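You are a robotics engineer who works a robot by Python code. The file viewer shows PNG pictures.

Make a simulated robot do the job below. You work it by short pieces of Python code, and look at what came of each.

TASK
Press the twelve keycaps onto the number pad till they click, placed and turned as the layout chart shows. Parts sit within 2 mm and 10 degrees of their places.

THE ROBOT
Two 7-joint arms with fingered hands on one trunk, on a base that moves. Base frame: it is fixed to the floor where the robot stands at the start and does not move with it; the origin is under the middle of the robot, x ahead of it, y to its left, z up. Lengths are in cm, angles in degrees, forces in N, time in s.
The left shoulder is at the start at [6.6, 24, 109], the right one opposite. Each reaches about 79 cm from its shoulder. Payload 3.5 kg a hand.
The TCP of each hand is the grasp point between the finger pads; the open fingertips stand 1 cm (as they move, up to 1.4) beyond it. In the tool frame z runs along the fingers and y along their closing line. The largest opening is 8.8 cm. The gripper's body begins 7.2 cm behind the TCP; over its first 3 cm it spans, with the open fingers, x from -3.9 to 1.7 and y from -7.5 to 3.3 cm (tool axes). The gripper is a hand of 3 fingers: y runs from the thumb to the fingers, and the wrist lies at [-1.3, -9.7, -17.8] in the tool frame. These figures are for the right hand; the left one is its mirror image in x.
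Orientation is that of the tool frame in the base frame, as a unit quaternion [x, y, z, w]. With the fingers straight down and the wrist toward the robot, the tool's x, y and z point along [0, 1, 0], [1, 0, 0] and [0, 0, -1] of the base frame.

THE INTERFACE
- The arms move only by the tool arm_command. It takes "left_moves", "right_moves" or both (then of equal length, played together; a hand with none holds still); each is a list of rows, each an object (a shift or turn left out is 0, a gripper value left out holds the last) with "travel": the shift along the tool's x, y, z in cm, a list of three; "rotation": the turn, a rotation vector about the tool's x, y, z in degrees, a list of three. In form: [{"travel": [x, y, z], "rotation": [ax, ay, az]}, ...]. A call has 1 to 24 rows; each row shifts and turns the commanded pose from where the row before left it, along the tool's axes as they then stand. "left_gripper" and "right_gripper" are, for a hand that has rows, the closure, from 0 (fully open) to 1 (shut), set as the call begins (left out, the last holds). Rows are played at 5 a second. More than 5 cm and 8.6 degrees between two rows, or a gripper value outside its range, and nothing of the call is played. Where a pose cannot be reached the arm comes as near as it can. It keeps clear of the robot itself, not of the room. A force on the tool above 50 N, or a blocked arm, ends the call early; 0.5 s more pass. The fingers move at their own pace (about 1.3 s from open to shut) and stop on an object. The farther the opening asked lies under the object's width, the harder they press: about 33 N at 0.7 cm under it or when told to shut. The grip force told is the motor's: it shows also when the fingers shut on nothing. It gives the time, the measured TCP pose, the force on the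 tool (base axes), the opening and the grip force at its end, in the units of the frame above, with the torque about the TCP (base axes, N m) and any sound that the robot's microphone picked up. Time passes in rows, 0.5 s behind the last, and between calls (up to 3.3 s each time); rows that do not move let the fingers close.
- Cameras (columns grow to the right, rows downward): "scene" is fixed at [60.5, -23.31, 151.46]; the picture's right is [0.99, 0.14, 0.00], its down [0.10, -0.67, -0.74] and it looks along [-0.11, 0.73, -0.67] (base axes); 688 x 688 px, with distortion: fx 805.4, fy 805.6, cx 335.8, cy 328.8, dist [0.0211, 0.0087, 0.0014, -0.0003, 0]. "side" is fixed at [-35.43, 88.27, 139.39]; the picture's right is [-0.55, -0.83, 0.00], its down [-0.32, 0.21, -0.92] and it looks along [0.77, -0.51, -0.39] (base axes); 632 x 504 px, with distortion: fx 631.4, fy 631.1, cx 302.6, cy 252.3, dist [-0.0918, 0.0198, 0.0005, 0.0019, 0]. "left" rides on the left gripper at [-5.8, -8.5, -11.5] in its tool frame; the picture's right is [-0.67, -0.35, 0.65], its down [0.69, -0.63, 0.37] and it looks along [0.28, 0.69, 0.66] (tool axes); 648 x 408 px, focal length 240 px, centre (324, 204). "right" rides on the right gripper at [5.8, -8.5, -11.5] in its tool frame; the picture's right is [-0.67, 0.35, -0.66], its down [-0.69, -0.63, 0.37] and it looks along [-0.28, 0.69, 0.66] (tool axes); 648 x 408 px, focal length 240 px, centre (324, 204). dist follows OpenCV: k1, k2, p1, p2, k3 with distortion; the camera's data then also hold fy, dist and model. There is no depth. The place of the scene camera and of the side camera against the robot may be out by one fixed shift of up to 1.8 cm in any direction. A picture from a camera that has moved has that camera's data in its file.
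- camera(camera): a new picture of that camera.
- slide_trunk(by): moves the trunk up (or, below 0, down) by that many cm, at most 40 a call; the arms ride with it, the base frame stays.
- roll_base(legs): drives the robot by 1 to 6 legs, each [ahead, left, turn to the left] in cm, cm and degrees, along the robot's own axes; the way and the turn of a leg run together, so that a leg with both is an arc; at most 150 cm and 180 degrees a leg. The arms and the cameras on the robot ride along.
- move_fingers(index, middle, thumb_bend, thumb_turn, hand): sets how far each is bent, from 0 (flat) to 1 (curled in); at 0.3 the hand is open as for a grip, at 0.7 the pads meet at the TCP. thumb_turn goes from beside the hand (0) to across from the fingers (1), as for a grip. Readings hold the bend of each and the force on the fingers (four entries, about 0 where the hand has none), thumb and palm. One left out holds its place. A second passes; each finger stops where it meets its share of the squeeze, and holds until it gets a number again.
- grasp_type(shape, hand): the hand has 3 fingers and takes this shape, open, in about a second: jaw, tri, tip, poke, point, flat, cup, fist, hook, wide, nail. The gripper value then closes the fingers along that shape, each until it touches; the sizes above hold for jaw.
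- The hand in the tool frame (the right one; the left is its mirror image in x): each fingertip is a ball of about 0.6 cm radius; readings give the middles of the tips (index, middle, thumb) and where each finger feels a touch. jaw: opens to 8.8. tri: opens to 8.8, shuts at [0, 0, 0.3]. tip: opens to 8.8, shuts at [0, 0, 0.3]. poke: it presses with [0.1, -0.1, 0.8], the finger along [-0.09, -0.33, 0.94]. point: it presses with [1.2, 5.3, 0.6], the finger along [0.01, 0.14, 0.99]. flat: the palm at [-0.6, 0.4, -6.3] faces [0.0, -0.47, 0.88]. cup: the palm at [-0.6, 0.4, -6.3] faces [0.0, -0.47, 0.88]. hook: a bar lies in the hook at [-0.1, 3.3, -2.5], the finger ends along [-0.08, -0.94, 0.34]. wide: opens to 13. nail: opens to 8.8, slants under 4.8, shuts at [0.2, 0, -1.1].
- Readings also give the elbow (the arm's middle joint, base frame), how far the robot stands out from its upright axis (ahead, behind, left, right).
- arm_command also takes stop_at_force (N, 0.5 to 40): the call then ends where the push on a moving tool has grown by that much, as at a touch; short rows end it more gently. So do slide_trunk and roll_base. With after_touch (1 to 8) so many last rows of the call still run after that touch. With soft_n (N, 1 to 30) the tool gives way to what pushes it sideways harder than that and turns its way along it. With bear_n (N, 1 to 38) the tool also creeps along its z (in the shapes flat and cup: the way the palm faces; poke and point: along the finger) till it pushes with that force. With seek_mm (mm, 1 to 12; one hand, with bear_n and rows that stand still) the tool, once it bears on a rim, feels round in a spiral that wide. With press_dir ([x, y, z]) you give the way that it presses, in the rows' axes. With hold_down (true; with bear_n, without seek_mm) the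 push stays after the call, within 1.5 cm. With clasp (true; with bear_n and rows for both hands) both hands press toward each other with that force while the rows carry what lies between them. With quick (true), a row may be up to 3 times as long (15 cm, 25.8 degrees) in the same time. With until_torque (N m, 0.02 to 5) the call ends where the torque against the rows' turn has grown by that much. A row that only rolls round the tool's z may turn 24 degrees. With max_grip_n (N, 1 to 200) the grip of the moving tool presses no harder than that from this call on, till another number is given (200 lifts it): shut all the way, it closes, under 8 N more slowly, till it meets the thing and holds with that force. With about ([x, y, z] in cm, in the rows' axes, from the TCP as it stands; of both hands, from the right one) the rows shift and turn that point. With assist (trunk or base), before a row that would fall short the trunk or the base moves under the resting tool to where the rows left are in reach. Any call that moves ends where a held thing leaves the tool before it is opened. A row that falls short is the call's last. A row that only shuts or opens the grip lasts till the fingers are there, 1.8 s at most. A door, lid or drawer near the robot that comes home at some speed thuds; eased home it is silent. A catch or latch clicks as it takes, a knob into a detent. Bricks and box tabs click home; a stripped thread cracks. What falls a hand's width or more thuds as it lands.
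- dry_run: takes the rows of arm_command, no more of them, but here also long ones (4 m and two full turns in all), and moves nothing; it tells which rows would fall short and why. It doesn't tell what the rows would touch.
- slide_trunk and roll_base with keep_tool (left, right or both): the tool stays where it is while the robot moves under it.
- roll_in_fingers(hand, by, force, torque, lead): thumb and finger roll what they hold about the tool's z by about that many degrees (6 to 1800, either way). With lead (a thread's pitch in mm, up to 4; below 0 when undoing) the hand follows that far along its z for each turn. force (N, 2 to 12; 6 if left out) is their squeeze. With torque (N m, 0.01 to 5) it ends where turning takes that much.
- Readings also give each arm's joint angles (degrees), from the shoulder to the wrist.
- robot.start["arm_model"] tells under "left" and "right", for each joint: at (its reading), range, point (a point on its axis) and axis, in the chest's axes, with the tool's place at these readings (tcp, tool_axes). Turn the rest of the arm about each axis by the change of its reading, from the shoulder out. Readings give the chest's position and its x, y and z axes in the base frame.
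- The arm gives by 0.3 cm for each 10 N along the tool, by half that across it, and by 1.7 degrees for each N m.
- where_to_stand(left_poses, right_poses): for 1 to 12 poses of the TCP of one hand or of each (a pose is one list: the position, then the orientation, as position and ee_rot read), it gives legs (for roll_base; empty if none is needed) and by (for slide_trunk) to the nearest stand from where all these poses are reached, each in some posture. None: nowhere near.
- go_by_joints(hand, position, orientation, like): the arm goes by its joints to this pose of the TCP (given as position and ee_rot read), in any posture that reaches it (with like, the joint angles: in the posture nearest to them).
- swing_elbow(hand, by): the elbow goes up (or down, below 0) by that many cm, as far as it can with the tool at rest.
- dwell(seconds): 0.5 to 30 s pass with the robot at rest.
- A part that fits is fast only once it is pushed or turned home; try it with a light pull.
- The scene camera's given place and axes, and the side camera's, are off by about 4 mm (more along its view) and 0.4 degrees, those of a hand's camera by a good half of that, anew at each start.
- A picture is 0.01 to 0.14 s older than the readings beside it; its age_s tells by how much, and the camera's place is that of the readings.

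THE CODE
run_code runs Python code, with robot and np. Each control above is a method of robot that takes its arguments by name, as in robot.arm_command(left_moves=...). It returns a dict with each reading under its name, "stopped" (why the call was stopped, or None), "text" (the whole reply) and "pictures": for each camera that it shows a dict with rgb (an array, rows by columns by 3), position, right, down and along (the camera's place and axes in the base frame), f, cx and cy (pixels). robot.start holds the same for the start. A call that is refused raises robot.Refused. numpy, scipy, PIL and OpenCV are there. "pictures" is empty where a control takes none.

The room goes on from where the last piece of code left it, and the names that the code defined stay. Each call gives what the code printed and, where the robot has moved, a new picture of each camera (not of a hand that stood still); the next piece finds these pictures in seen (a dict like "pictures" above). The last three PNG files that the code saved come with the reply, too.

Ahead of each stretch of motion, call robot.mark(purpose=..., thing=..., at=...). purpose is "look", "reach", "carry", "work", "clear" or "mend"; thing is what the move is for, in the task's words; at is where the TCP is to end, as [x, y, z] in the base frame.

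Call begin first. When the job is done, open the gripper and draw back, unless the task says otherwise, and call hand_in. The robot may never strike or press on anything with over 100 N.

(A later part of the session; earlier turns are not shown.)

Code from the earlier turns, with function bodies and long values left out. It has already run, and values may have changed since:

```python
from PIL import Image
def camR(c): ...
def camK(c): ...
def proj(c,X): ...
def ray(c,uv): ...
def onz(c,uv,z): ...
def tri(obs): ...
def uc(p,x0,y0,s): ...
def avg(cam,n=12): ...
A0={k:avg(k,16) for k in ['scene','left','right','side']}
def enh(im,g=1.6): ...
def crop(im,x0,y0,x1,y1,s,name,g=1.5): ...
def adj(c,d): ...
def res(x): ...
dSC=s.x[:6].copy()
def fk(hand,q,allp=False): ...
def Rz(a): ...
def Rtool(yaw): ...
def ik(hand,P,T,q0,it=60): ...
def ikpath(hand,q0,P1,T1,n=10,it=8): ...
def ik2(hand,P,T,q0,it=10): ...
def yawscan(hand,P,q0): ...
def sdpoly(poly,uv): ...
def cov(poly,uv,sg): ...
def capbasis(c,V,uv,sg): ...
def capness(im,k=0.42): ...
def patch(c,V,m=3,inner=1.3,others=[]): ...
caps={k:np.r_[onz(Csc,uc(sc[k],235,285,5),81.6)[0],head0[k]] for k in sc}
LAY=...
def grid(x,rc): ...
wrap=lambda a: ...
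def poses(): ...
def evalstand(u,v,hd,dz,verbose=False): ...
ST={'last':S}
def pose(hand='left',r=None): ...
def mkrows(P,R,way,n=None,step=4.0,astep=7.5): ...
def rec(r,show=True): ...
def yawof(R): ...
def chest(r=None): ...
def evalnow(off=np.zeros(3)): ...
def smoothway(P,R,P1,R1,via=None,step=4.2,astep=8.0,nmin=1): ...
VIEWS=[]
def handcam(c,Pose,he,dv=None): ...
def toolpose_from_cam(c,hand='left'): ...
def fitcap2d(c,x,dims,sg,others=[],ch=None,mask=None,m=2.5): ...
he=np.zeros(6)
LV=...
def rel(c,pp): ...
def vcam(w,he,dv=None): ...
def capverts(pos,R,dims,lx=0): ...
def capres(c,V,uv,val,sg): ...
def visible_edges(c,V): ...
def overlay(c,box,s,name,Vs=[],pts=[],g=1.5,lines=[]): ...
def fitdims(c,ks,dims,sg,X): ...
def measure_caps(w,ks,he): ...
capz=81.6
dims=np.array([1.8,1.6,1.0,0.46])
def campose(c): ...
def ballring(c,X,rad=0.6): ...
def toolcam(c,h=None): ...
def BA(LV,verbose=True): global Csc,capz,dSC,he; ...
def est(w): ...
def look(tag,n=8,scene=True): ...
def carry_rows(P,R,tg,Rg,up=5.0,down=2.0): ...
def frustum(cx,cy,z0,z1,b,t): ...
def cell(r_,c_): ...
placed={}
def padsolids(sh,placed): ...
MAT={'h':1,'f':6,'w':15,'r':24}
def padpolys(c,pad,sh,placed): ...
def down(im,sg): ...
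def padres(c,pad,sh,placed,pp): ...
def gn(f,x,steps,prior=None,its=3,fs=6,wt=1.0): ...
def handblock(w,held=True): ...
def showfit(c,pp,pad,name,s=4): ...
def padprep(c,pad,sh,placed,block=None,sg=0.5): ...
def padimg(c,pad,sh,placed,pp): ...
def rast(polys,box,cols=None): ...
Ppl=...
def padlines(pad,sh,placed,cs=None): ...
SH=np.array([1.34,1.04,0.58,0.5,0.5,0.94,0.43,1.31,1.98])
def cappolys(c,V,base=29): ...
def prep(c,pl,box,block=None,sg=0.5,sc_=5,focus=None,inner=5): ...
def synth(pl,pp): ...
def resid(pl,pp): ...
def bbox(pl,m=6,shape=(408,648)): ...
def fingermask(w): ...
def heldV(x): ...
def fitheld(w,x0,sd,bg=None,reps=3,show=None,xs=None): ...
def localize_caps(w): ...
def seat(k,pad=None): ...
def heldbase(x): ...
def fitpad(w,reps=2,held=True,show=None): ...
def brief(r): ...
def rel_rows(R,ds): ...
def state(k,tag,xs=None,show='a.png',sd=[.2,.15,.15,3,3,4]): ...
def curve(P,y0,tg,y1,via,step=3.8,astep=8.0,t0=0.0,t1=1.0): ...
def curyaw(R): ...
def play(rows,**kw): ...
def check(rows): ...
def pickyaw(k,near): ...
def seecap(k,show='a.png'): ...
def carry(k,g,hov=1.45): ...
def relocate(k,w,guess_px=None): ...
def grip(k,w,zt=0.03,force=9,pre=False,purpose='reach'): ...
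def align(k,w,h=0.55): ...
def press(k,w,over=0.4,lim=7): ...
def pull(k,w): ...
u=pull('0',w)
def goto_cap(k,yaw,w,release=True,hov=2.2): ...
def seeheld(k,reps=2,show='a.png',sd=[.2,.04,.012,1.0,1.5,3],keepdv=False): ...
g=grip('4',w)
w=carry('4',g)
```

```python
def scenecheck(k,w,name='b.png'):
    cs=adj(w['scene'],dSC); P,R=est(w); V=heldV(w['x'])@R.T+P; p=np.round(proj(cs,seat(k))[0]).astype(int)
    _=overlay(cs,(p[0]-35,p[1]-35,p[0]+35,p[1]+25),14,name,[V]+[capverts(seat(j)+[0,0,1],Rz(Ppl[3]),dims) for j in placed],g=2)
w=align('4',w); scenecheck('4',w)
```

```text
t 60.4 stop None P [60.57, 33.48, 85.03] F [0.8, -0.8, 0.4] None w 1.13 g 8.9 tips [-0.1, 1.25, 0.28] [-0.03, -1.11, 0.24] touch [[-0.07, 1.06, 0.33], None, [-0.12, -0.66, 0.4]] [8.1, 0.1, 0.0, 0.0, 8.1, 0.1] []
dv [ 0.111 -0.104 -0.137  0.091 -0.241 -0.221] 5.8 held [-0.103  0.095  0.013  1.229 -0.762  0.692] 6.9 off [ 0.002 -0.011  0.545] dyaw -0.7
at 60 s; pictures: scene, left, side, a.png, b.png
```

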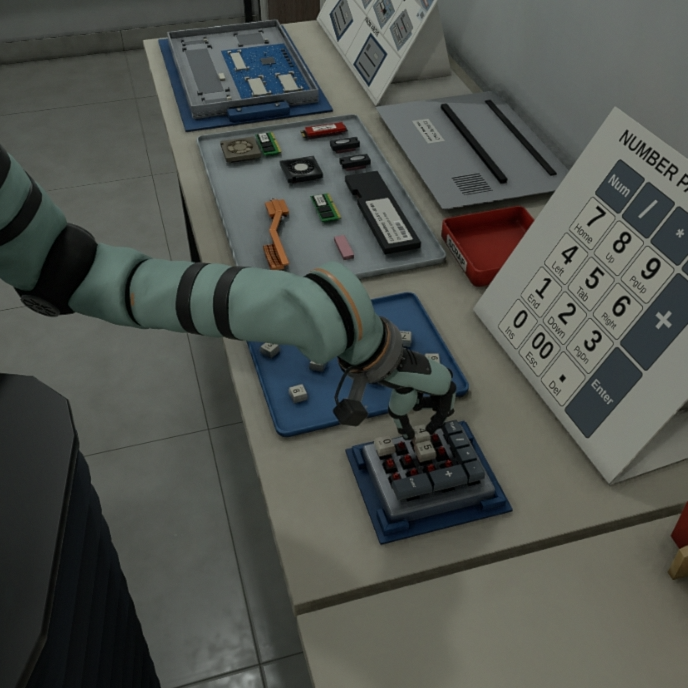

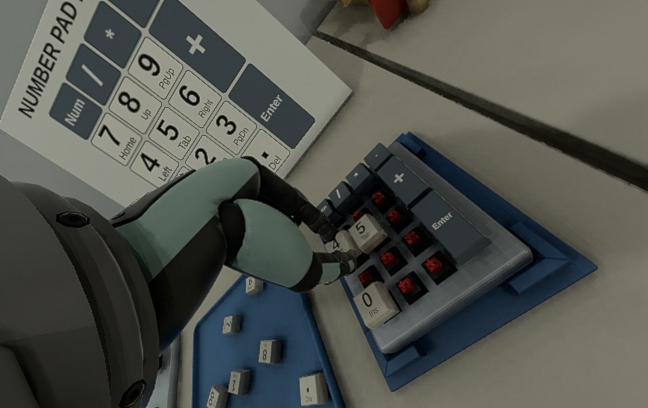

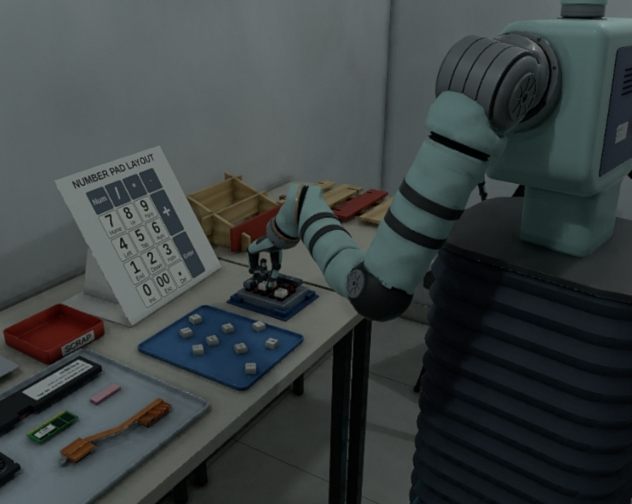

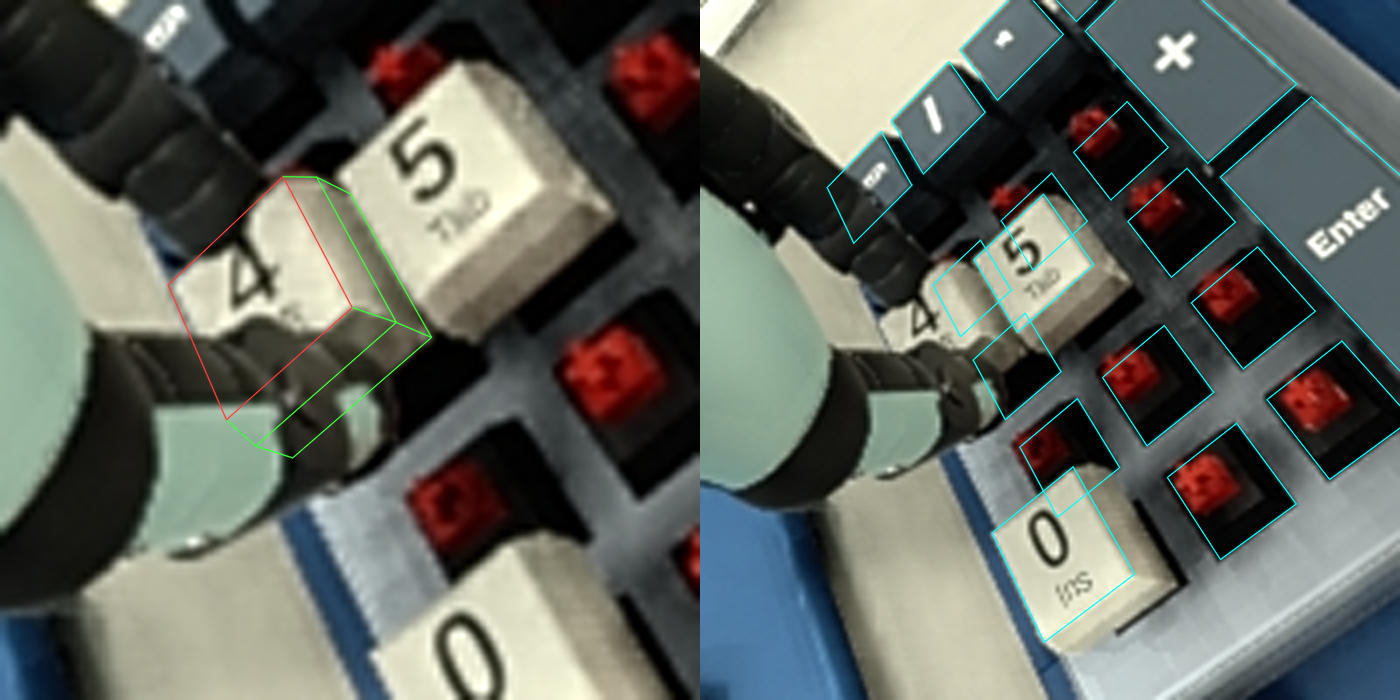

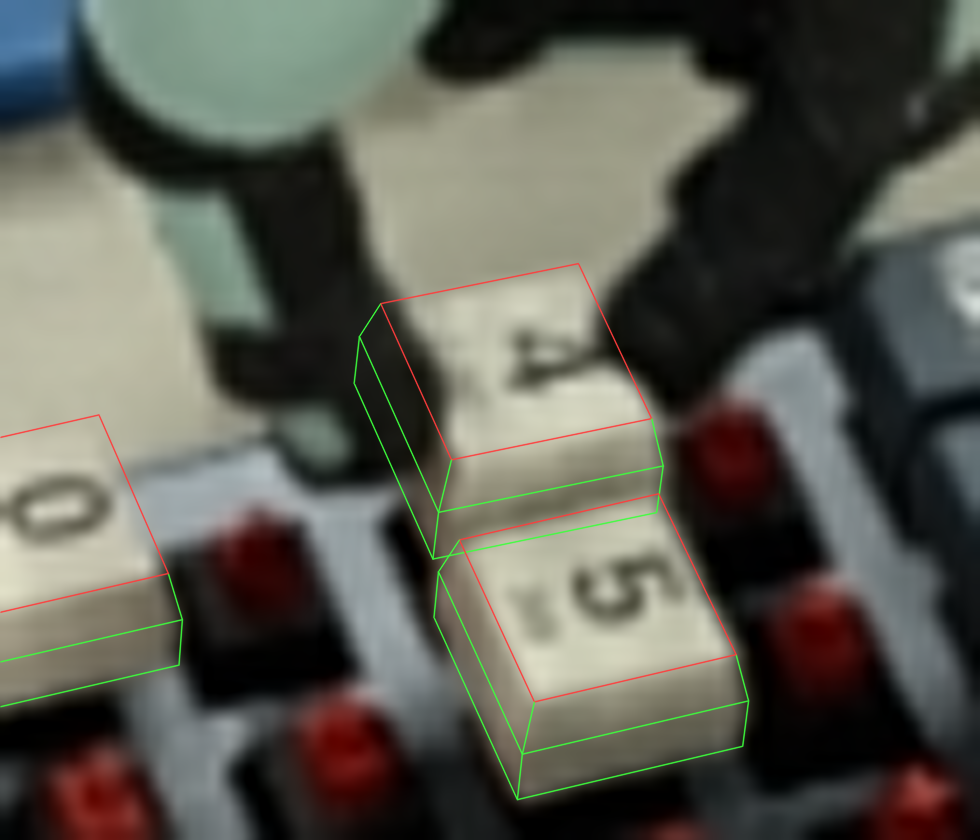

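```python
w=press('4',w)
if ST['snap']: u=pull('4',w)
```

```text
t 62.7 stop stopped in row 9 (left hand): the force on the tool changed by as much as was asked; the commanded pose now lies on the row's line, as far along as the tool got P [60.56, 33.53, 84.52] F [-1.0, -0.6, 3.4] None w 1.07 g 8.8 tips [-0.17, 1.18, 0.35] [-0.05, -1.18, 0.29] touch [[-0.12, 0.9, 0.38], None, [-0.07, -0.83, 0.38]] [8.3, 0.0, 0.0, 0.0, 10.1, 0.0] ['heard: snap', "stopped in row 9 (left hand): the force on the tool changed by as much as was asked; the commanded pose now lies on the row's line, as far along as the tool got"]
dv [ 0.016 -0.101 -0.078  0.199 -0.018 -0.344] 5.5 held [ 0.093  0.334  0.438  0.929  5.076 -0.4  ] 7.8 off [ 0.278  0.267 -0.356] dyaw 0.4
t 63.6 stop None P [60.65, 33.57, 84.7] F [-2.1, 0.0, -1.5] [-1.87, -0.69, -1.78] w 1.07 g 9.2 tips [-0.17, 1.18, 0.35] [-0.05, -1.18, 0.29] touch [[-0.11, 0.76, 0.4], None, [-0.09, -0.82, 0.38]] [7.0, 0.0, 0.1, 0.0, 8.8, 0.0] []
tool rose 0.07 cap rose -0.15 pull [-1.87, -0.69, -1.78]
at 64 s; pictures: scene, left, side, a.png
```

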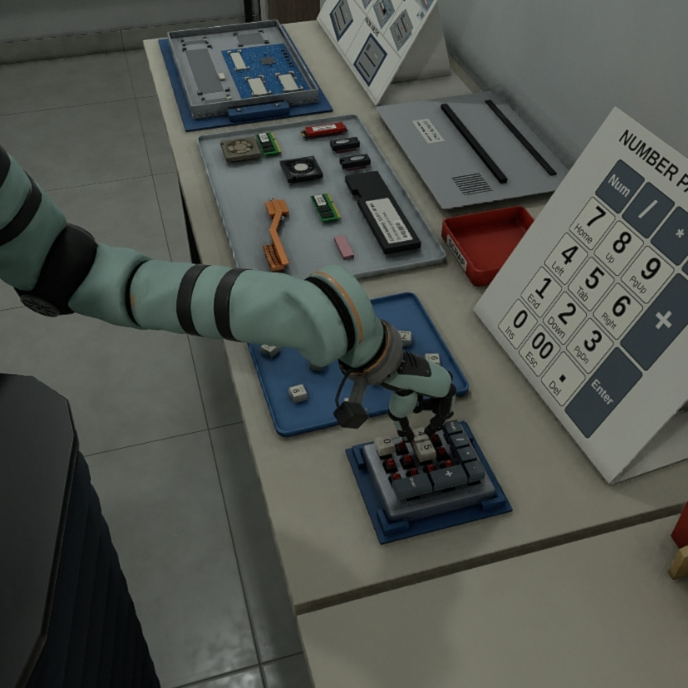

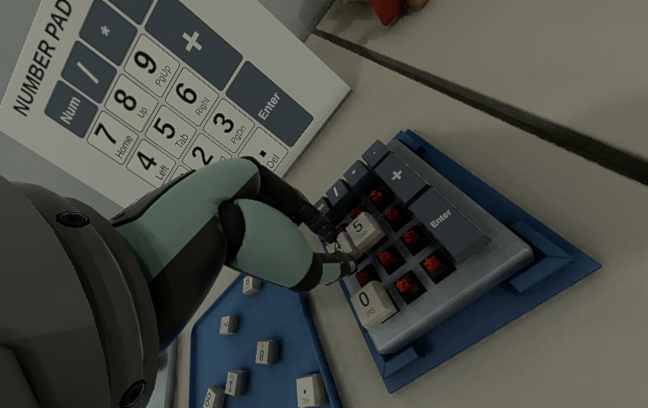

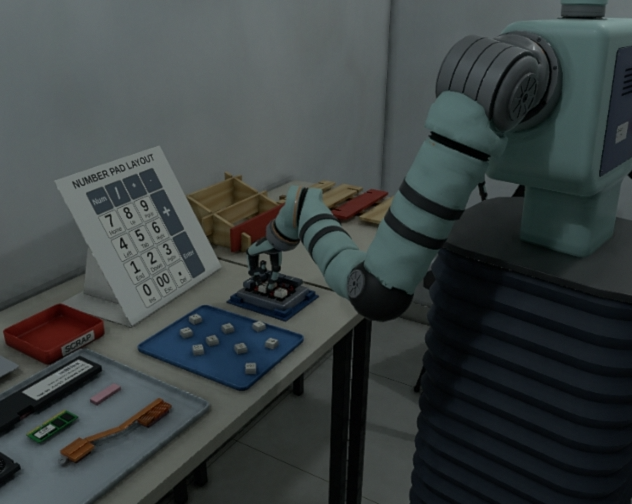

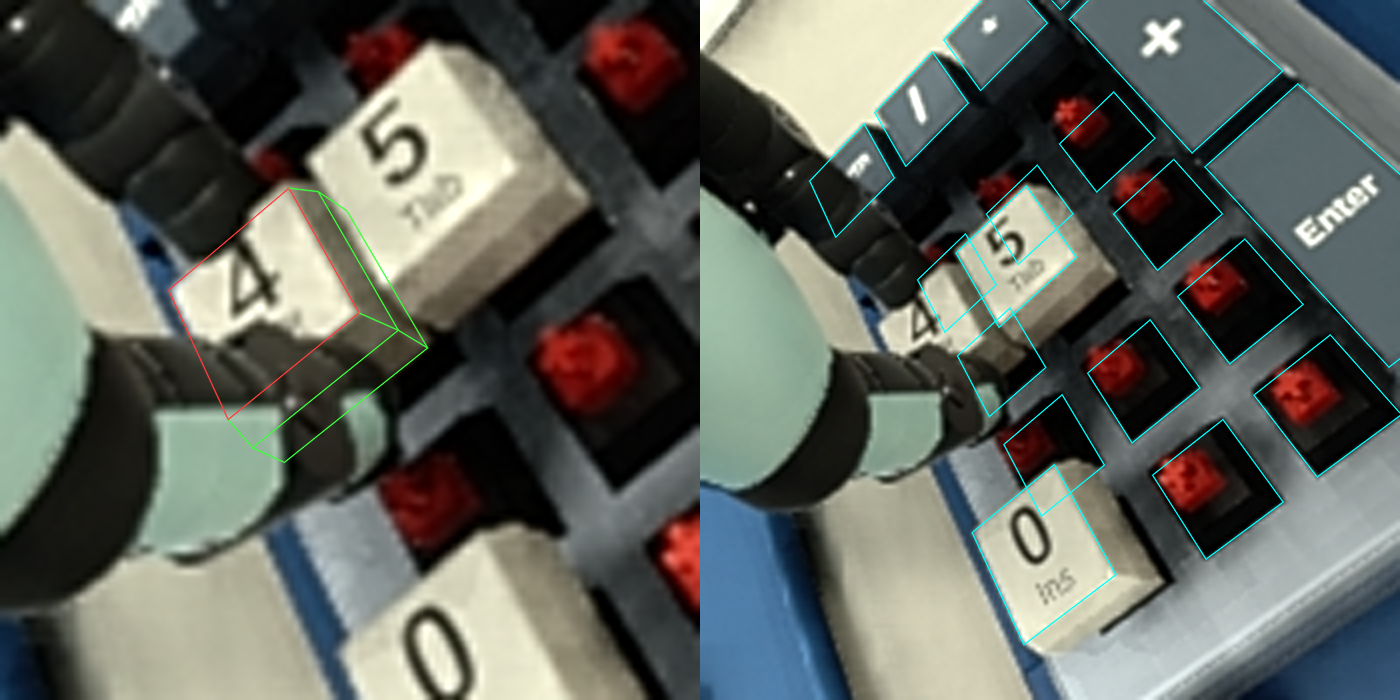

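```python
placed['4']=0.0; ST['done']='4'
def fingerfoot(k,yaw,d=1.85):
    L=[]
    for s_ in(1,-1):
        cen=caps[k][:3]+Rz(yaw)@[s_*d,0,0]
        t=np.linspace(0,2*np.pi,30); L.append(np.c_[cen[0]+.6*np.cos(t),cen[1]+.6*np.sin(t),np.full(30,capz-0.5)])
    return L
cs=adj(A0['scene'],dSC)
a=overlay(cs,(405,330,475,400),10,None,[capverts(caps['6'][:3],Rz(caps['6'][3]),dims)],lines=fingerfoot('6',9),g=2.2)
G=[x for x in VIEWS if x['tag']=='grip5'][0]; c=vcam(G,he,G['dv'])
b=overlay(c,(260,255,360,355),7,None,lines=fingerfoot('6',9),g=2.5)
Image.fromarray(np.hstack([a,b])).save('a.png')
G=[x for x in VIEWS if x['tag']=='slip0'][0]; c=vcam(G,he,G['dv'])
c2=vcam(LV[2],he,LV[2]['dv'])
b=overlay(c2,(410,170,480,240),10,'b.png',lines=fingerfoot('6',9),g=2.2)
```

```text
at 64 s; pictures: a.png, b.png
```

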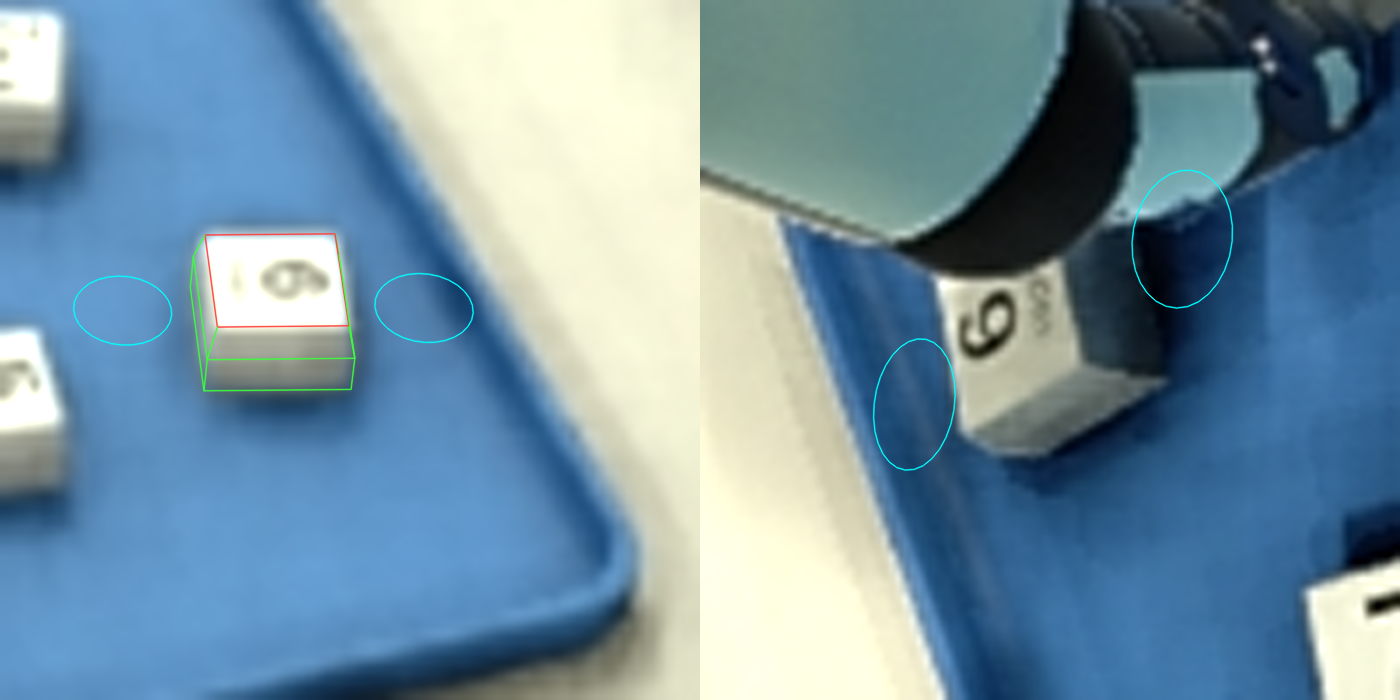

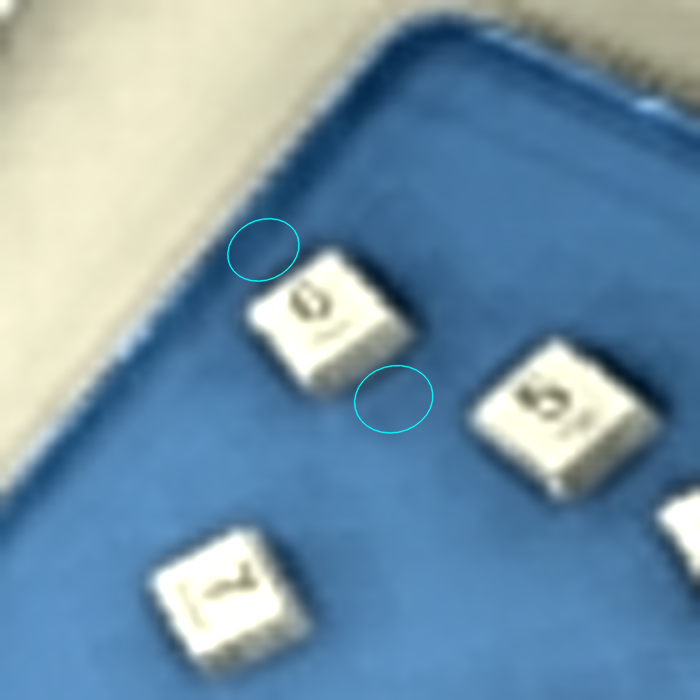

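```python
G=[x for x in VIEWS if x['tag']=='grip5'][0]; c=vcam(G,he,G['dv'])
for z in (80.8,81.0,81.2,81.4):
    out=[]
    for cc,pts in ((cs,[uc(p,405,330,10) for p in((322,0),(605,480))]),(c,[uc(p,260,255,7) for p in((78,218),(245,700))]),(c2,[uc(p,410,170,10) for p in((385,40),(0,488))])):
        Q=onz(cc,pts,z)[:,:2]; d=Q[1]-Q[0]; d/=np.linalg.norm(d); e=Q[0]-caps['6'][:2]; out.append(round(abs(d[0]*e[1]-d[1]*e[0]),2))
    print(z,out)
def frontpolys(c,k):
    Rp=Rz(Ppl[3]); cp=Rp.T@(c['position']-Ppl[:3]); me=cell(*LAY[k]); out=[]
    for g_ in padsolids(SH,placed):
        for m,V,F in g_:
            if m not in 'fw': continue
            lo=V.min(0)[:2]; hi=V.max(0)[:2]; near=np.clip(me,lo,hi)-me
            if np.abs(near).max()>1.5: continue
            sep=[i for i in(0,1) if abs(near[i])>0.9]
            if all((cp[i]-me[i])*near[i]>0 for i in sep): out.append((-np.linalg.norm(cp[:2]-np.clip(cp[:2],lo,hi)),cappolys(c,V@Rp.T+Ppl[:3],MAT[m])))
    return [q for d,pl in sorted(out,key=lambda a:a[0]) for q in pl]
def fitheld(w,x0,sd,bg=None,reps=3,show=None,xs=None):
    ct=toolcam(w['left']); blk=fingermask(w); x=np.array(x0 if xs is None else xs,float); bg=bg or []; fr=w.get('front',[])
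    for rep in range(reps):
        pl=cappolys(ct,heldV(x)); box=bbox(pl,7); bgl=[(i,q) for i,q in bg if q[:,0].max()>box[0] and q[:,0].min()<box[2] and q[:,1].max()>box[1] and q[:,1].min()<box[3]]
        pp=prep(ct,bgl+pl+fr,box,blk,0.55 if rep else 0.9,sc_=4,focus=range(29,38),inner=7)
        x,e,H=gn(lambda x:resid(bgl+cappolys(ct,heldV(x))+fr,pp),x,[.02,.02,.02,1,1,1],prior=(np.array(x0,float),np.array(sd,float)),its=2,fs=4,wt=0.08)
    if show: Image.fromarray(overlay(ct,(315,222,375,282),10,None,[heldV(x)],g=2.4)).save(show)
    return x,e,np.sqrt(np.diag(np.linalg.inv(H)))
_fitpad=fitpad
def fitpad(w,reps=2,show=None):
    out=_fitpad(w,reps=reps,show=show); w['front']=frontpolys(vcam(w,he,w['dv']),w['tag'].split()[-1]); return out
pl4=placed.pop('4')
for t in VIEWS[-4:-1]:
    fitpad(t); x,e,_=fitheld(t,ST['x0'],[.2,.04,.012,1,1.5,3],t['bg'],reps=4); P,R=est(t); print(t['tag'],x,e,Rz(-Ppl[3])@(P+R@heldbase(x)-seat('4')))
placed['4']=pl4
```

```text
80.8 [np.float64(2.75), np.float64(2.73), np.float64(2.68)]
81.0 [np.float64(2.65), np.float64(2.54), np.float64(2.57)]
81.2 [np.float64(2.56), np.float64(2.36), np.float64(2.45)]
81.4 [np.float64(2.46), np.float64(2.18), np.float64(2.33)]
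over pad 4 [-0.131  0.077 -0.008  1.427 -0.737  0.831] 5.866822 [-0.274 -0.203  1.409]
over pad 4 [-0.105  0.092 -0.005  0.718  0.646  0.511] 6.277414 [ 0.012 -0.009  0.567]
over pad 4 [-0.115  0.023 -0.005 -0.053 -0.392  0.519] 5.714802 [-0.021 -0.028  0.081]
at 64 s; pictures: none, as the robot has not moved
```

```python
def goto_cap(k,yaw,w,release=True,hov=2.2,op=0.71):
    P,R=est(w); y0=curyaw(R); y1=pickyaw(k,yaw); tg=caps[k][:3]+[0,0,hov]
    if release:
        robot.mark(purpose='clear',thing='keycap '+ST['done'],at=[float(a) for a in P+[0,0,1.6]])
        play(rel_rows(R,[[0,0,0.0],[0,0,0.5],[0,0,1.1]]),left_gripper=0.77); P=P+[0,0,1.6]
    rows=mkrows(P,R,curve(P,y0,tg,y1,[P+[0,0,3],tg+[0,0,5]],astep=8.5)); check(rows)
    robot.mark(purpose='reach',thing='keycap '+k,at=[float(a) for a in caps[k][:3]])
    print(len(rows),'rows',round(y0),'->',round(y1)); r=play(rows,**({} if op is None else {'left_gripper':op})); ST['yaw']=y1; print(r['left_joint angles'])
    w=seecap(k,show='b.png')
    d=onz(vcam(w,he,w['dv']),w['obs'][k][0],capz)[0]-caps[k][:3]
    if np.linalg.norm(d)>0.15: raise RuntimeError('cap not where expected')
    return w
def carry(k,g,hov=1.45):
    P,R=est(g); y0=curyaw(R); rot=wrap(Ppl[3]-caps[k][3]); y1=y0+rot
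    if y1>100: y1-=360
    if y1<-200: y1+=360
    y1=Ppl[3]+90*np.round((y1-Ppl[3])/90); Rg=Rtool(y1+1); x0=ST['x0']
    tg=seat(k)+[0,0,hov]-Rg@np.r_[x0[0]-0.06,x0[1]-0.05,x0[2]+1.0]
    P1=P+[0,0,1.3]
    rows=mkrows(P,R,[(P+[0,0,0.4],R,1),(P1,R,1)]+curve(P1,y0,tg,y1+1,[P1+[0,0,6],tg+[0,0,3]],astep=8.5)); check(rows)
    robot.mark(purpose='carry',thing='keycap '+k,at=[float(a) for a in tg-[0,0,hov]])
    print(len(rows),'rows',round(y0),'->',round(y1)); r=play(rows); ST['yaw']=y1; print(r['left_joint angles'])
    return seeheld(k,reps=3)
w=goto_cap('6',9,u,op=None); g=grip('6',w); w=carry('6',g); w=align('6',w); scenecheck('6',w)
```

```text
t 65.5 stop None P [60.68, 33.56, 86.4] F [0.5, 0.4, -0.4] None w 1.89 g 0.1 tips [0.04, 1.61, 0.27] [-0.05, -1.64, 0.29] touch None [0.1, 0.0, 0.1, 0.0, 0.0, 0.0] []
7 rows 25 -> 9
t 67.4 stop None P [61.53, 48.32, 83.88] F [-1.0, 0.1, 0.3] None w 1.89 g 0.1 tips [0.04, 1.61, 0.27] [-0.05, -1.64, 0.29] touch None [0.0, 0.0, 0.1, 0.1, 0.0, 0.0] []
[17.8, 36.0, -16.5, 80.7, 49.7, -60.2, 25.2]
seen ['7', '8', '6'] rms 0.53 dv [ 0.089 -0.021  0.018  0.005 -0.006  0.091] own [-0.001 -0.001  0.   ] 0.6
t 68.9 stop None P [61.49, 48.0, 81.45] F [0.1, 1.1, 0.0] None w 1.89 g 0.1 tips [0.04, 1.61, 0.27] [-0.05, -1.64, 0.29] touch None [0.0, 0.1, 0.0, 0.0, 0.0, 0.0] []
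t 70.0 stop None P [61.46, 48.0, 81.5] F [0.1, 1.6, 0.5] [0.32, -0.13, 0.27] w 1.33 g 8.8 tips [-0.05, 1.23, 0.29] [0.05, -1.37, 0.23] touch [[-0.07, 0.79, 0.37], None, [-0.01, -0.77, 0.27]] [8.0, 0.1, 0.1, 0.0, 8.0, 0.0] []
cap in tool [ 0.113 -0.017  0.068] seen [0.108 0.056 0.056 0.089 0.463 0.544] 6.2 [0.64, 0.96, 0.64, 1.0]
11 rows 9 -> 24
t 73.2 stop None P [62.28, 29.83, 85.86] F [0.8, 0.1, -0.1] None w 1.32 g 9.3 tips [0.01, 1.18, 0.26] [-0.13, -1.17, 0.24] touch [[-0.02, 0.76, 0.42], None, [-0.06, -0.73, 0.31]] [8.1, 0.0, 0.1, 0.0, 8.1, 0.1] []
[15.2, 12.1, -23.8, 96.9, 19.4, -89.1, 67.1]
dv [ 0.036 -0.077  0.049 -0.03  -0.141  0.093] 4.9 held [ 0.045  0.023  0.07  -0.393 -0.394 -0.314] 5.2 off [-0.075 -0.081  1.353] dyaw 1.3
t 73.9 stop None P [62.17, 29.96, 85.13] F [-0.7, 0.0, 0.1] None w 1.32 g 8.5 tips [0.01, 1.18, 0.26] [-0.13, -1.17, 0.24] touch [[-0.05, 0.81, 0.43], None, [-0.12, -0.8, 0.31]] [8.1, 0.1, 0.0, 0.0, 8.1, 0.0] []
dv [ 0.02  -0.13  -0.079 -0.249 -0.128 -0.051] 6.8 held [ 0.044  0.007  0.065  0.298 -1.256 -1.035] 4.8 off [0.014 0.162 0.583] dyaw 1.0
at 74 s; pictures: scene, left, side, c.png, a.png, b.png
```

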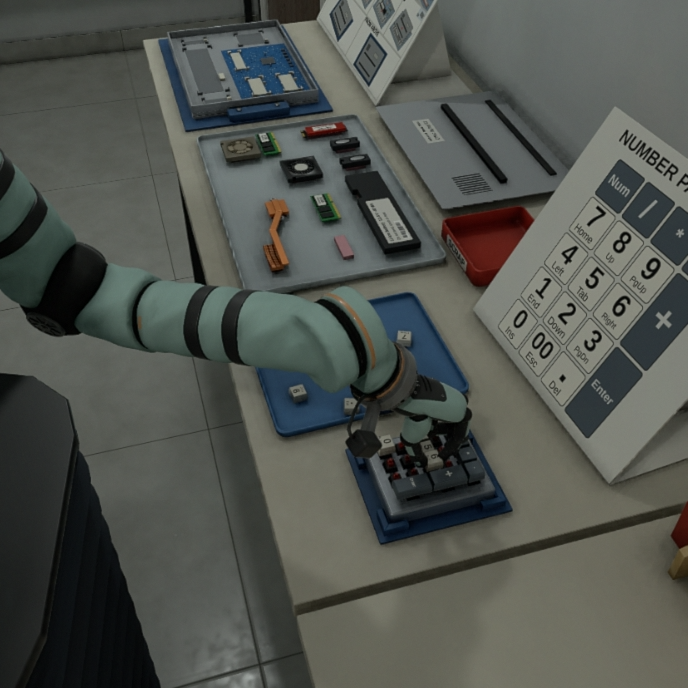

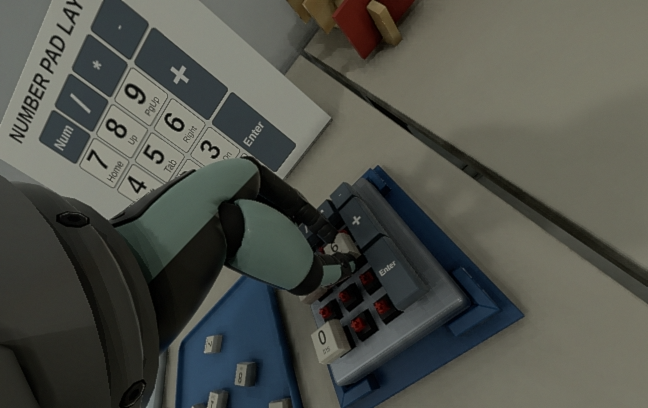

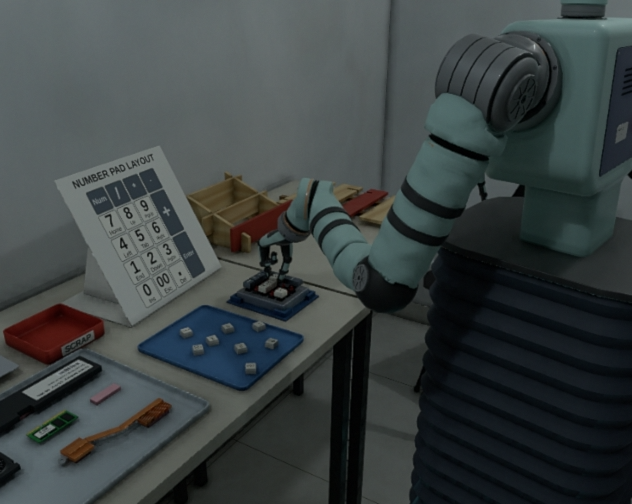

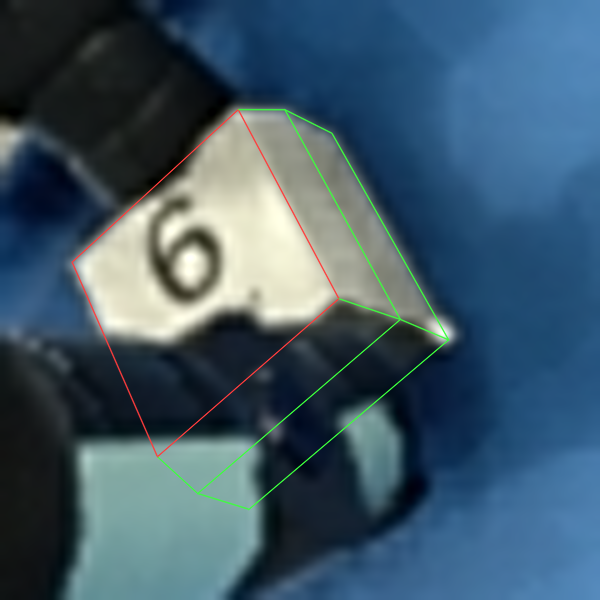

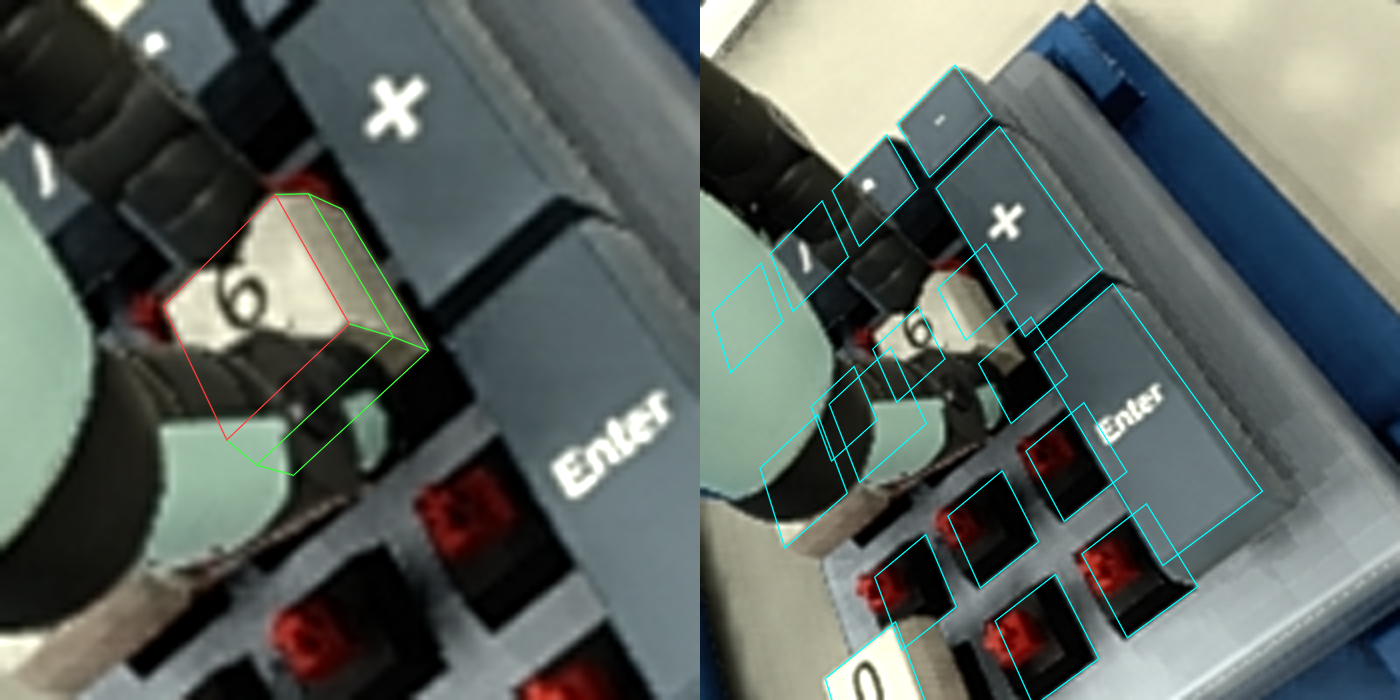

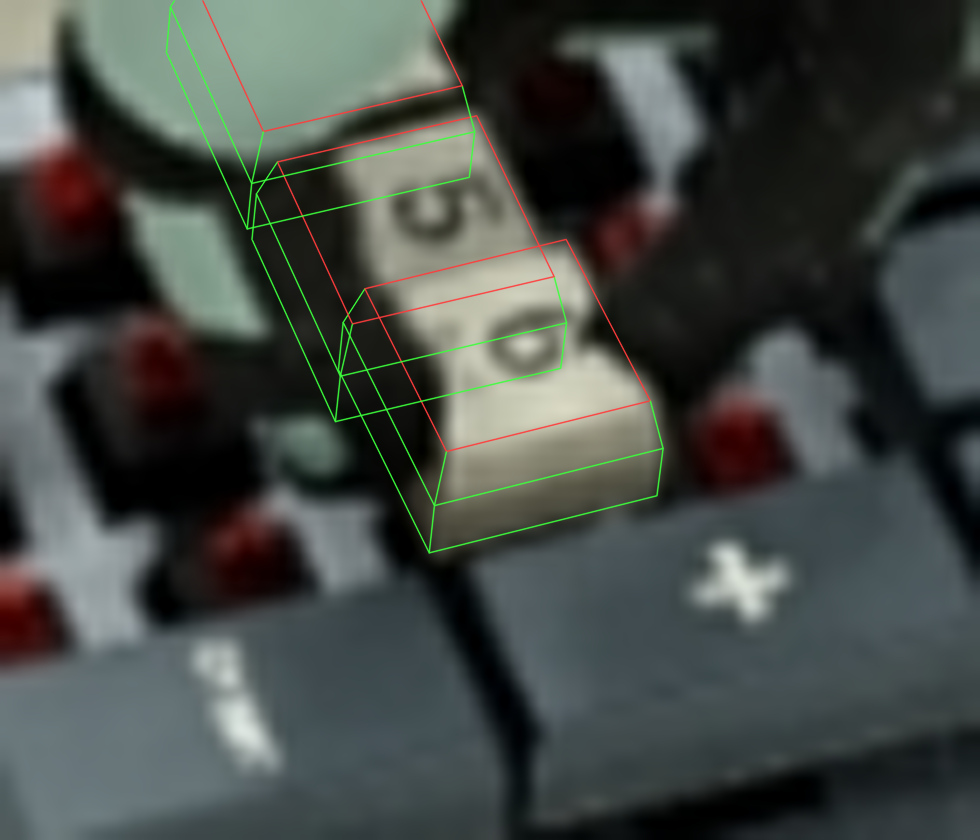

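```python
for i in range(3):
    print(fitpad(w,reps=3,show='a.png')); P,R=est(w)
    x,e,_=fitheld(w,ST['x0'].copy(),[.2,.04,.012,1.0,1.5,3],w['bg'],reps=4); print(x,e,Rz(-Ppl[3])@(P+R@heldbase(x)-seat('6')))
t=VIEWS[-2]; print(fitpad(t,reps=3,show='b.png')); P,R=est(t); print(Rz(-Ppl[3])@(P+R@heldbase(t['x'])-seat('6')))
for t in VIEWS[-2:]: print(t['read'][0],t['pose'][0],est(t)[0],yawof(t['read'][1]),yawof(t['pose'][1]))
```

```text
(array([ 0.034, -0.172, -0.082, -0.059, -0.139,  0.044]), np.float32(4.6929884))
[ 0.044  0.01   0.069  0.304 -1.157 -0.83 ] 4.7821207 [0.013 0.122 0.578]
(array([ 0.035, -0.172, -0.084, -0.021, -0.118,  0.055]), np.float32(4.7025375))
[ 0.044  0.014  0.07   0.489 -0.928 -0.938] 5.335112 [0.014 0.127 0.575]
(array([ 0.034, -0.172, -0.084, -0.024, -0.118,  0.056]), np.float32(4.705204))
[ 0.046  0.012  0.068  0.455 -1.244 -0.844] 4.7838464 [0.013 0.123 0.576]
(array([ 0.038, -0.079,  0.047,  0.007, -0.119,  0.115]), np.float32(4.889332))
[-0.074 -0.083  1.352]
[62.28 29.83 85.86] [62.157 29.792 85.698] [62.195 29.712 85.745] 25.32129483837303 25.344929580318446
[62.17 29.96 85.13] [62.176 30.128 85.051] [62.211 29.957 84.967] 24.49506896272486 24.483951264713298
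at 74 s; pictures: a.png, b.png
```

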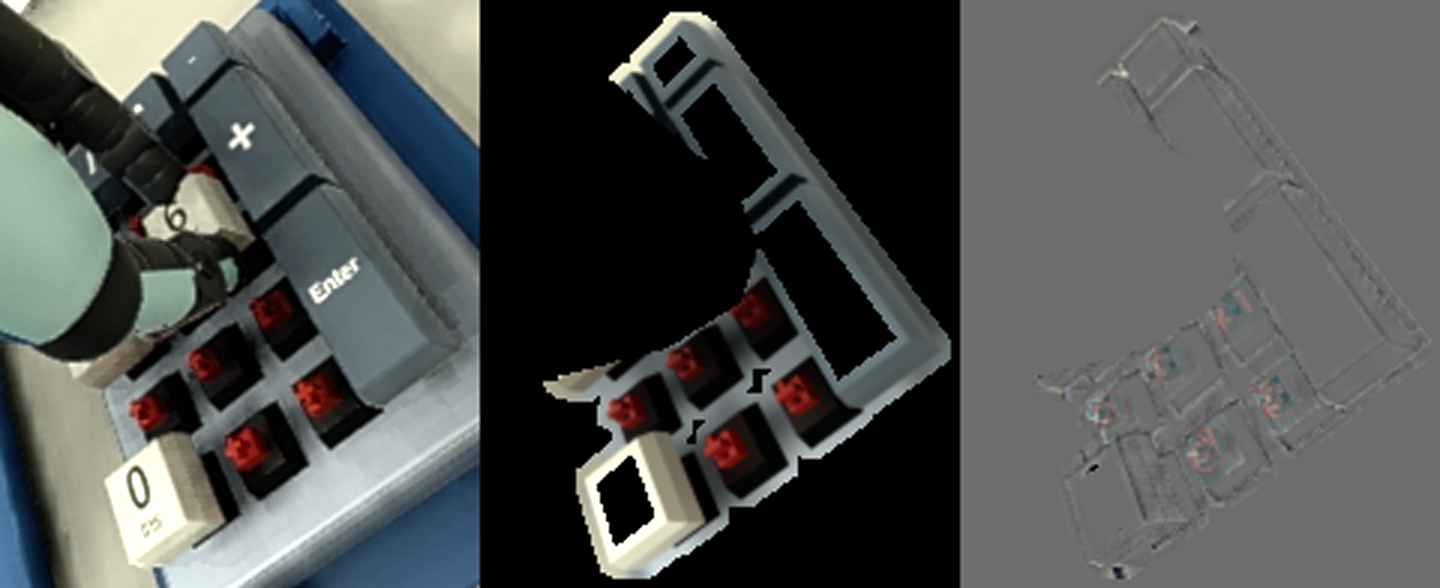

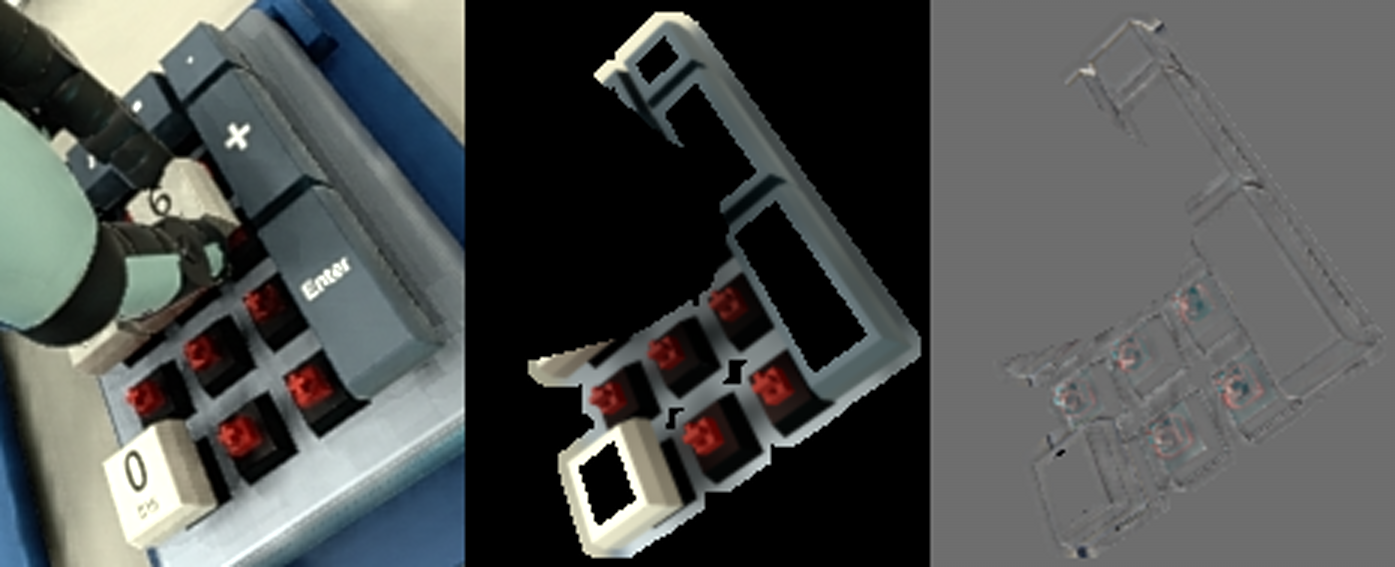

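```python
def fitpad(w,reps=4,show=None):
    out=_fitpad(w,reps=max(reps,4),show=show); w['front']=frontpolys(vcam(w,he,w['dv']),w['tag'].split()[-1]); return out
P,R=est(w); w['x']=x; w['off']=P+R@heldbase(x)-seat('6')
def press(k,w,over=0.4,lim=7):
    P,R=est(w); off=w['off']
    if np.hypot(*off[:2])>0.18: raise RuntimeError('not aligned')
    robot.mark(purpose='work',thing='keycap '+k,at=[float(a) for a in P-off])
    d=off[2]-0.05+over; n=int(np.ceil(d/0.15))
    r=brief(robot.arm_command(left_moves=rel_rows(R,[[-off[0]*.85,-off[1]*.85,-0.05]]+[[0,0,-d/n]]*n+[[0,0,0]]*2),stop_at_force=lim))
    ST['snap']='heard: snap' in r['text'] or 'click' in r['text']
    return seeheld(k,keepdv=True,sd=[.2,.15,.04,1,1,3])
w=press('6',w)
if ST['snap']: u=pull('6',w)
```

```text
t 76.0 stop None P [62.35, 29.9, 84.48] F [0.4, -0.3, 5.4] [-0.55, 0.33, 4.91] w 1.39 g 8.5 tips [-0.03, 1.08, 0.25] [-0.1, -1.32, 0.19] touch [[0.05, 0.84, 0.43], None, [-0.09, -0.84, 0.32]] [9.2, 0.0, 0.0, 0.1, 9.7, 0.1] ['heard: snap']
dv [ 0.061 -0.225 -0.011  0.094 -0.174 -0.082] 4.8 held [ 0.094  0.038  0.046 -0.896  0.715 -0.958] 3.6 off [ 0.075  0.054 -0.066] dyaw 1.1
t 76.9 stop None P [62.33, 29.91, 84.53] F [0.1, 1.1, 1.2] [-0.09, 1.1, 1.2] w 1.39 g 9.0 tips [0.02, 1.26, 0.35] [-0.14, -1.2, 0.17] touch [[-0.01, 0.82, 0.41], None, [-0.11, -0.79, 0.35]] [8.1, 0.0, 0.0, 0.0, 7.7, 0.0] []
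tool rose 0.09 cap rose 0.06 pull [-0.09, 1.1, 1.2]
at 77 s; pictures: scene, left, side, a.png
```

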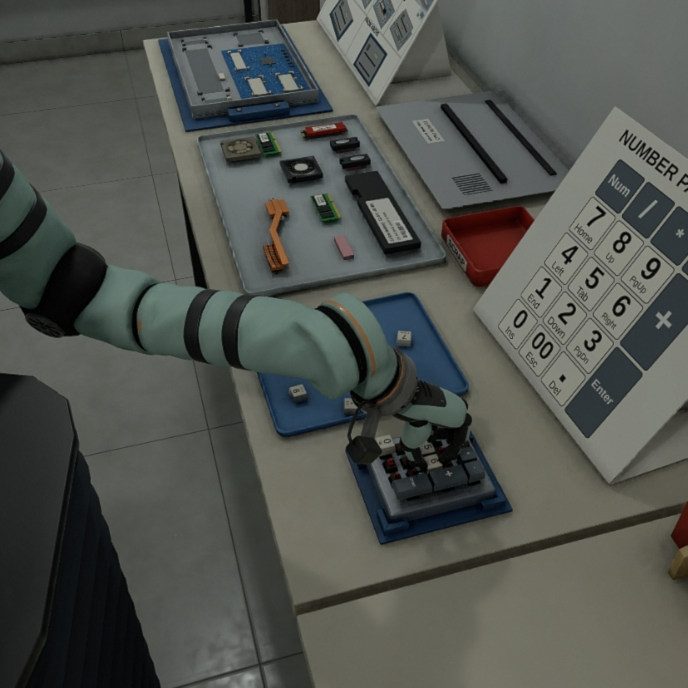

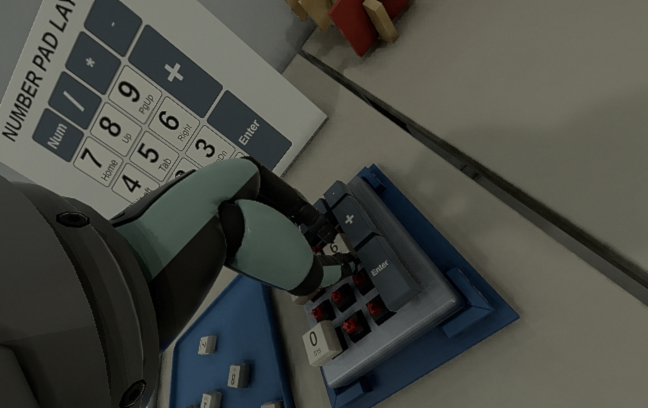

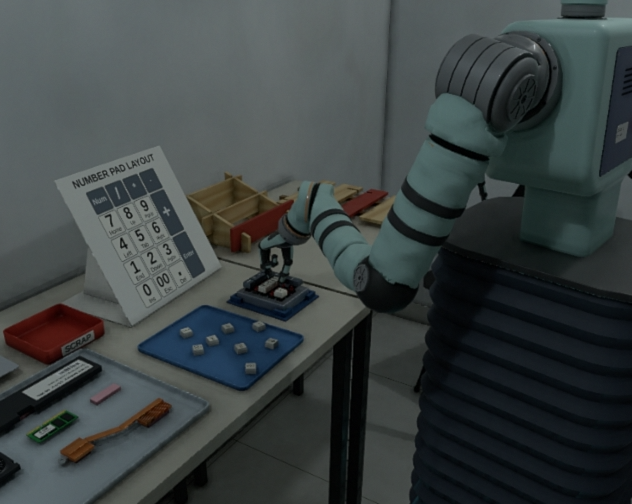

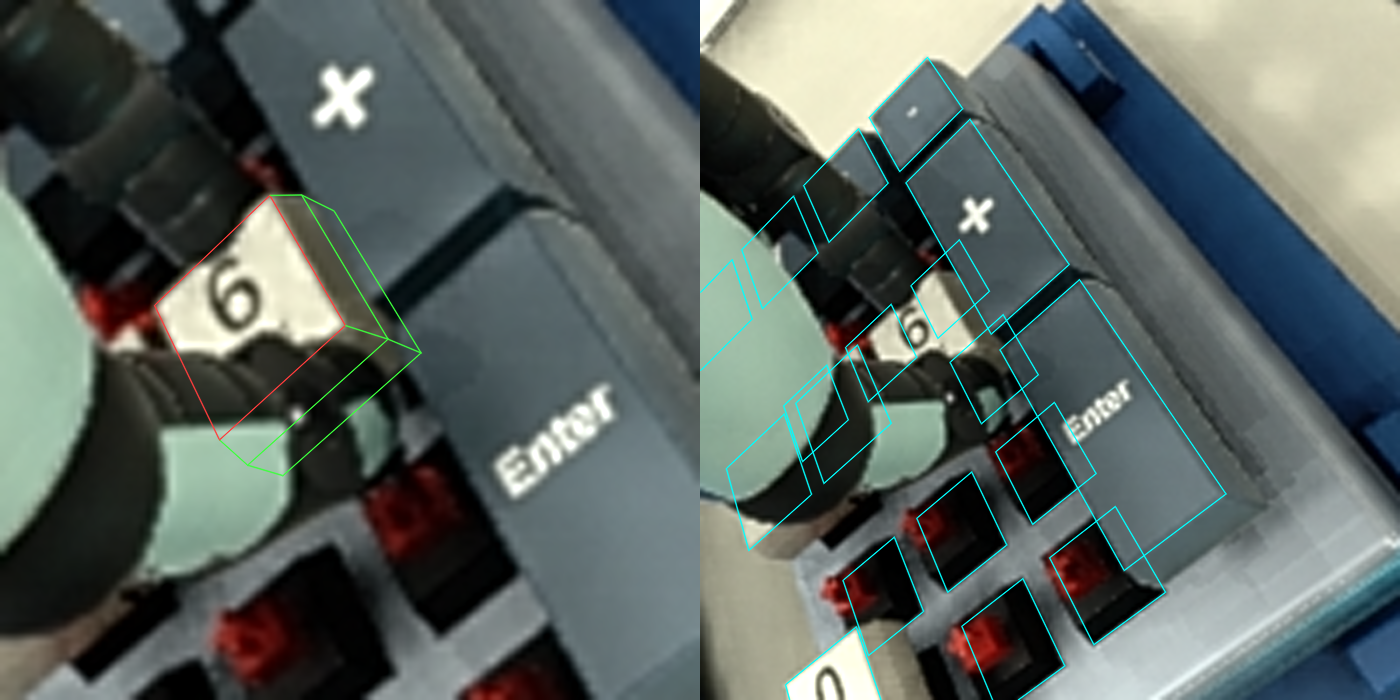

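```python
def pull(k,w,d=None):
    P,R=est(w); r=ST['last']; fz=max(r['left_ft_force'][2],0)
    if d is None: d=min(fz*0.045,0.3)+0.19 if r['stopped'] else 0.62
    robot.mark(purpose='work',thing='keycap '+k,at=[float(a) for a in P+[0,0,0.2]])
    r=brief(robot.arm_command(left_moves=rel_rows(R,[[0,0,d]]+[[0,0,0]]*3)))
    u=look('pull '+k,6,scene=False); u['dv']=w['dv'].copy(); fitpad(u)
    x0=w['x'].copy(); x,e,_=fitheld(u,x0,[.05,.05,.3,2,2,3],u['bg'],reps=4); P1,R1=est(u); u['x']=x; u['off']=P1+R1@heldbase(x)-seat(k)
    print('tool rose',round(P1[2]-P[2],2),'cap above seat',round(u['off'][2],2),'pull',r.get('left_mean force'))
    ST['held']=r['left_mean force'][2]<-0.8
    return u
u=pull('6',w,0.27)
```

```text
t 77.8 stop None P [62.29, 30.04, 84.57] F [-0.4, 1.1, -3.8] [-0.57, 0.96, -3.36] w 1.38 g 9.0 tips [0.0, 1.15, 0.28] [-0.14, -1.2, 0.17] touch [[-0.06, 0.79, 0.46], None, [-0.08, -0.83, 0.26]] [6.7, 0.0, 0.1, 0.0, 6.5, 0.1] []
tool rose 0.22 cap above seat 0.06 pull [-0.57, 0.96, -3.36]
at 78 s; pictures: scene, side
```

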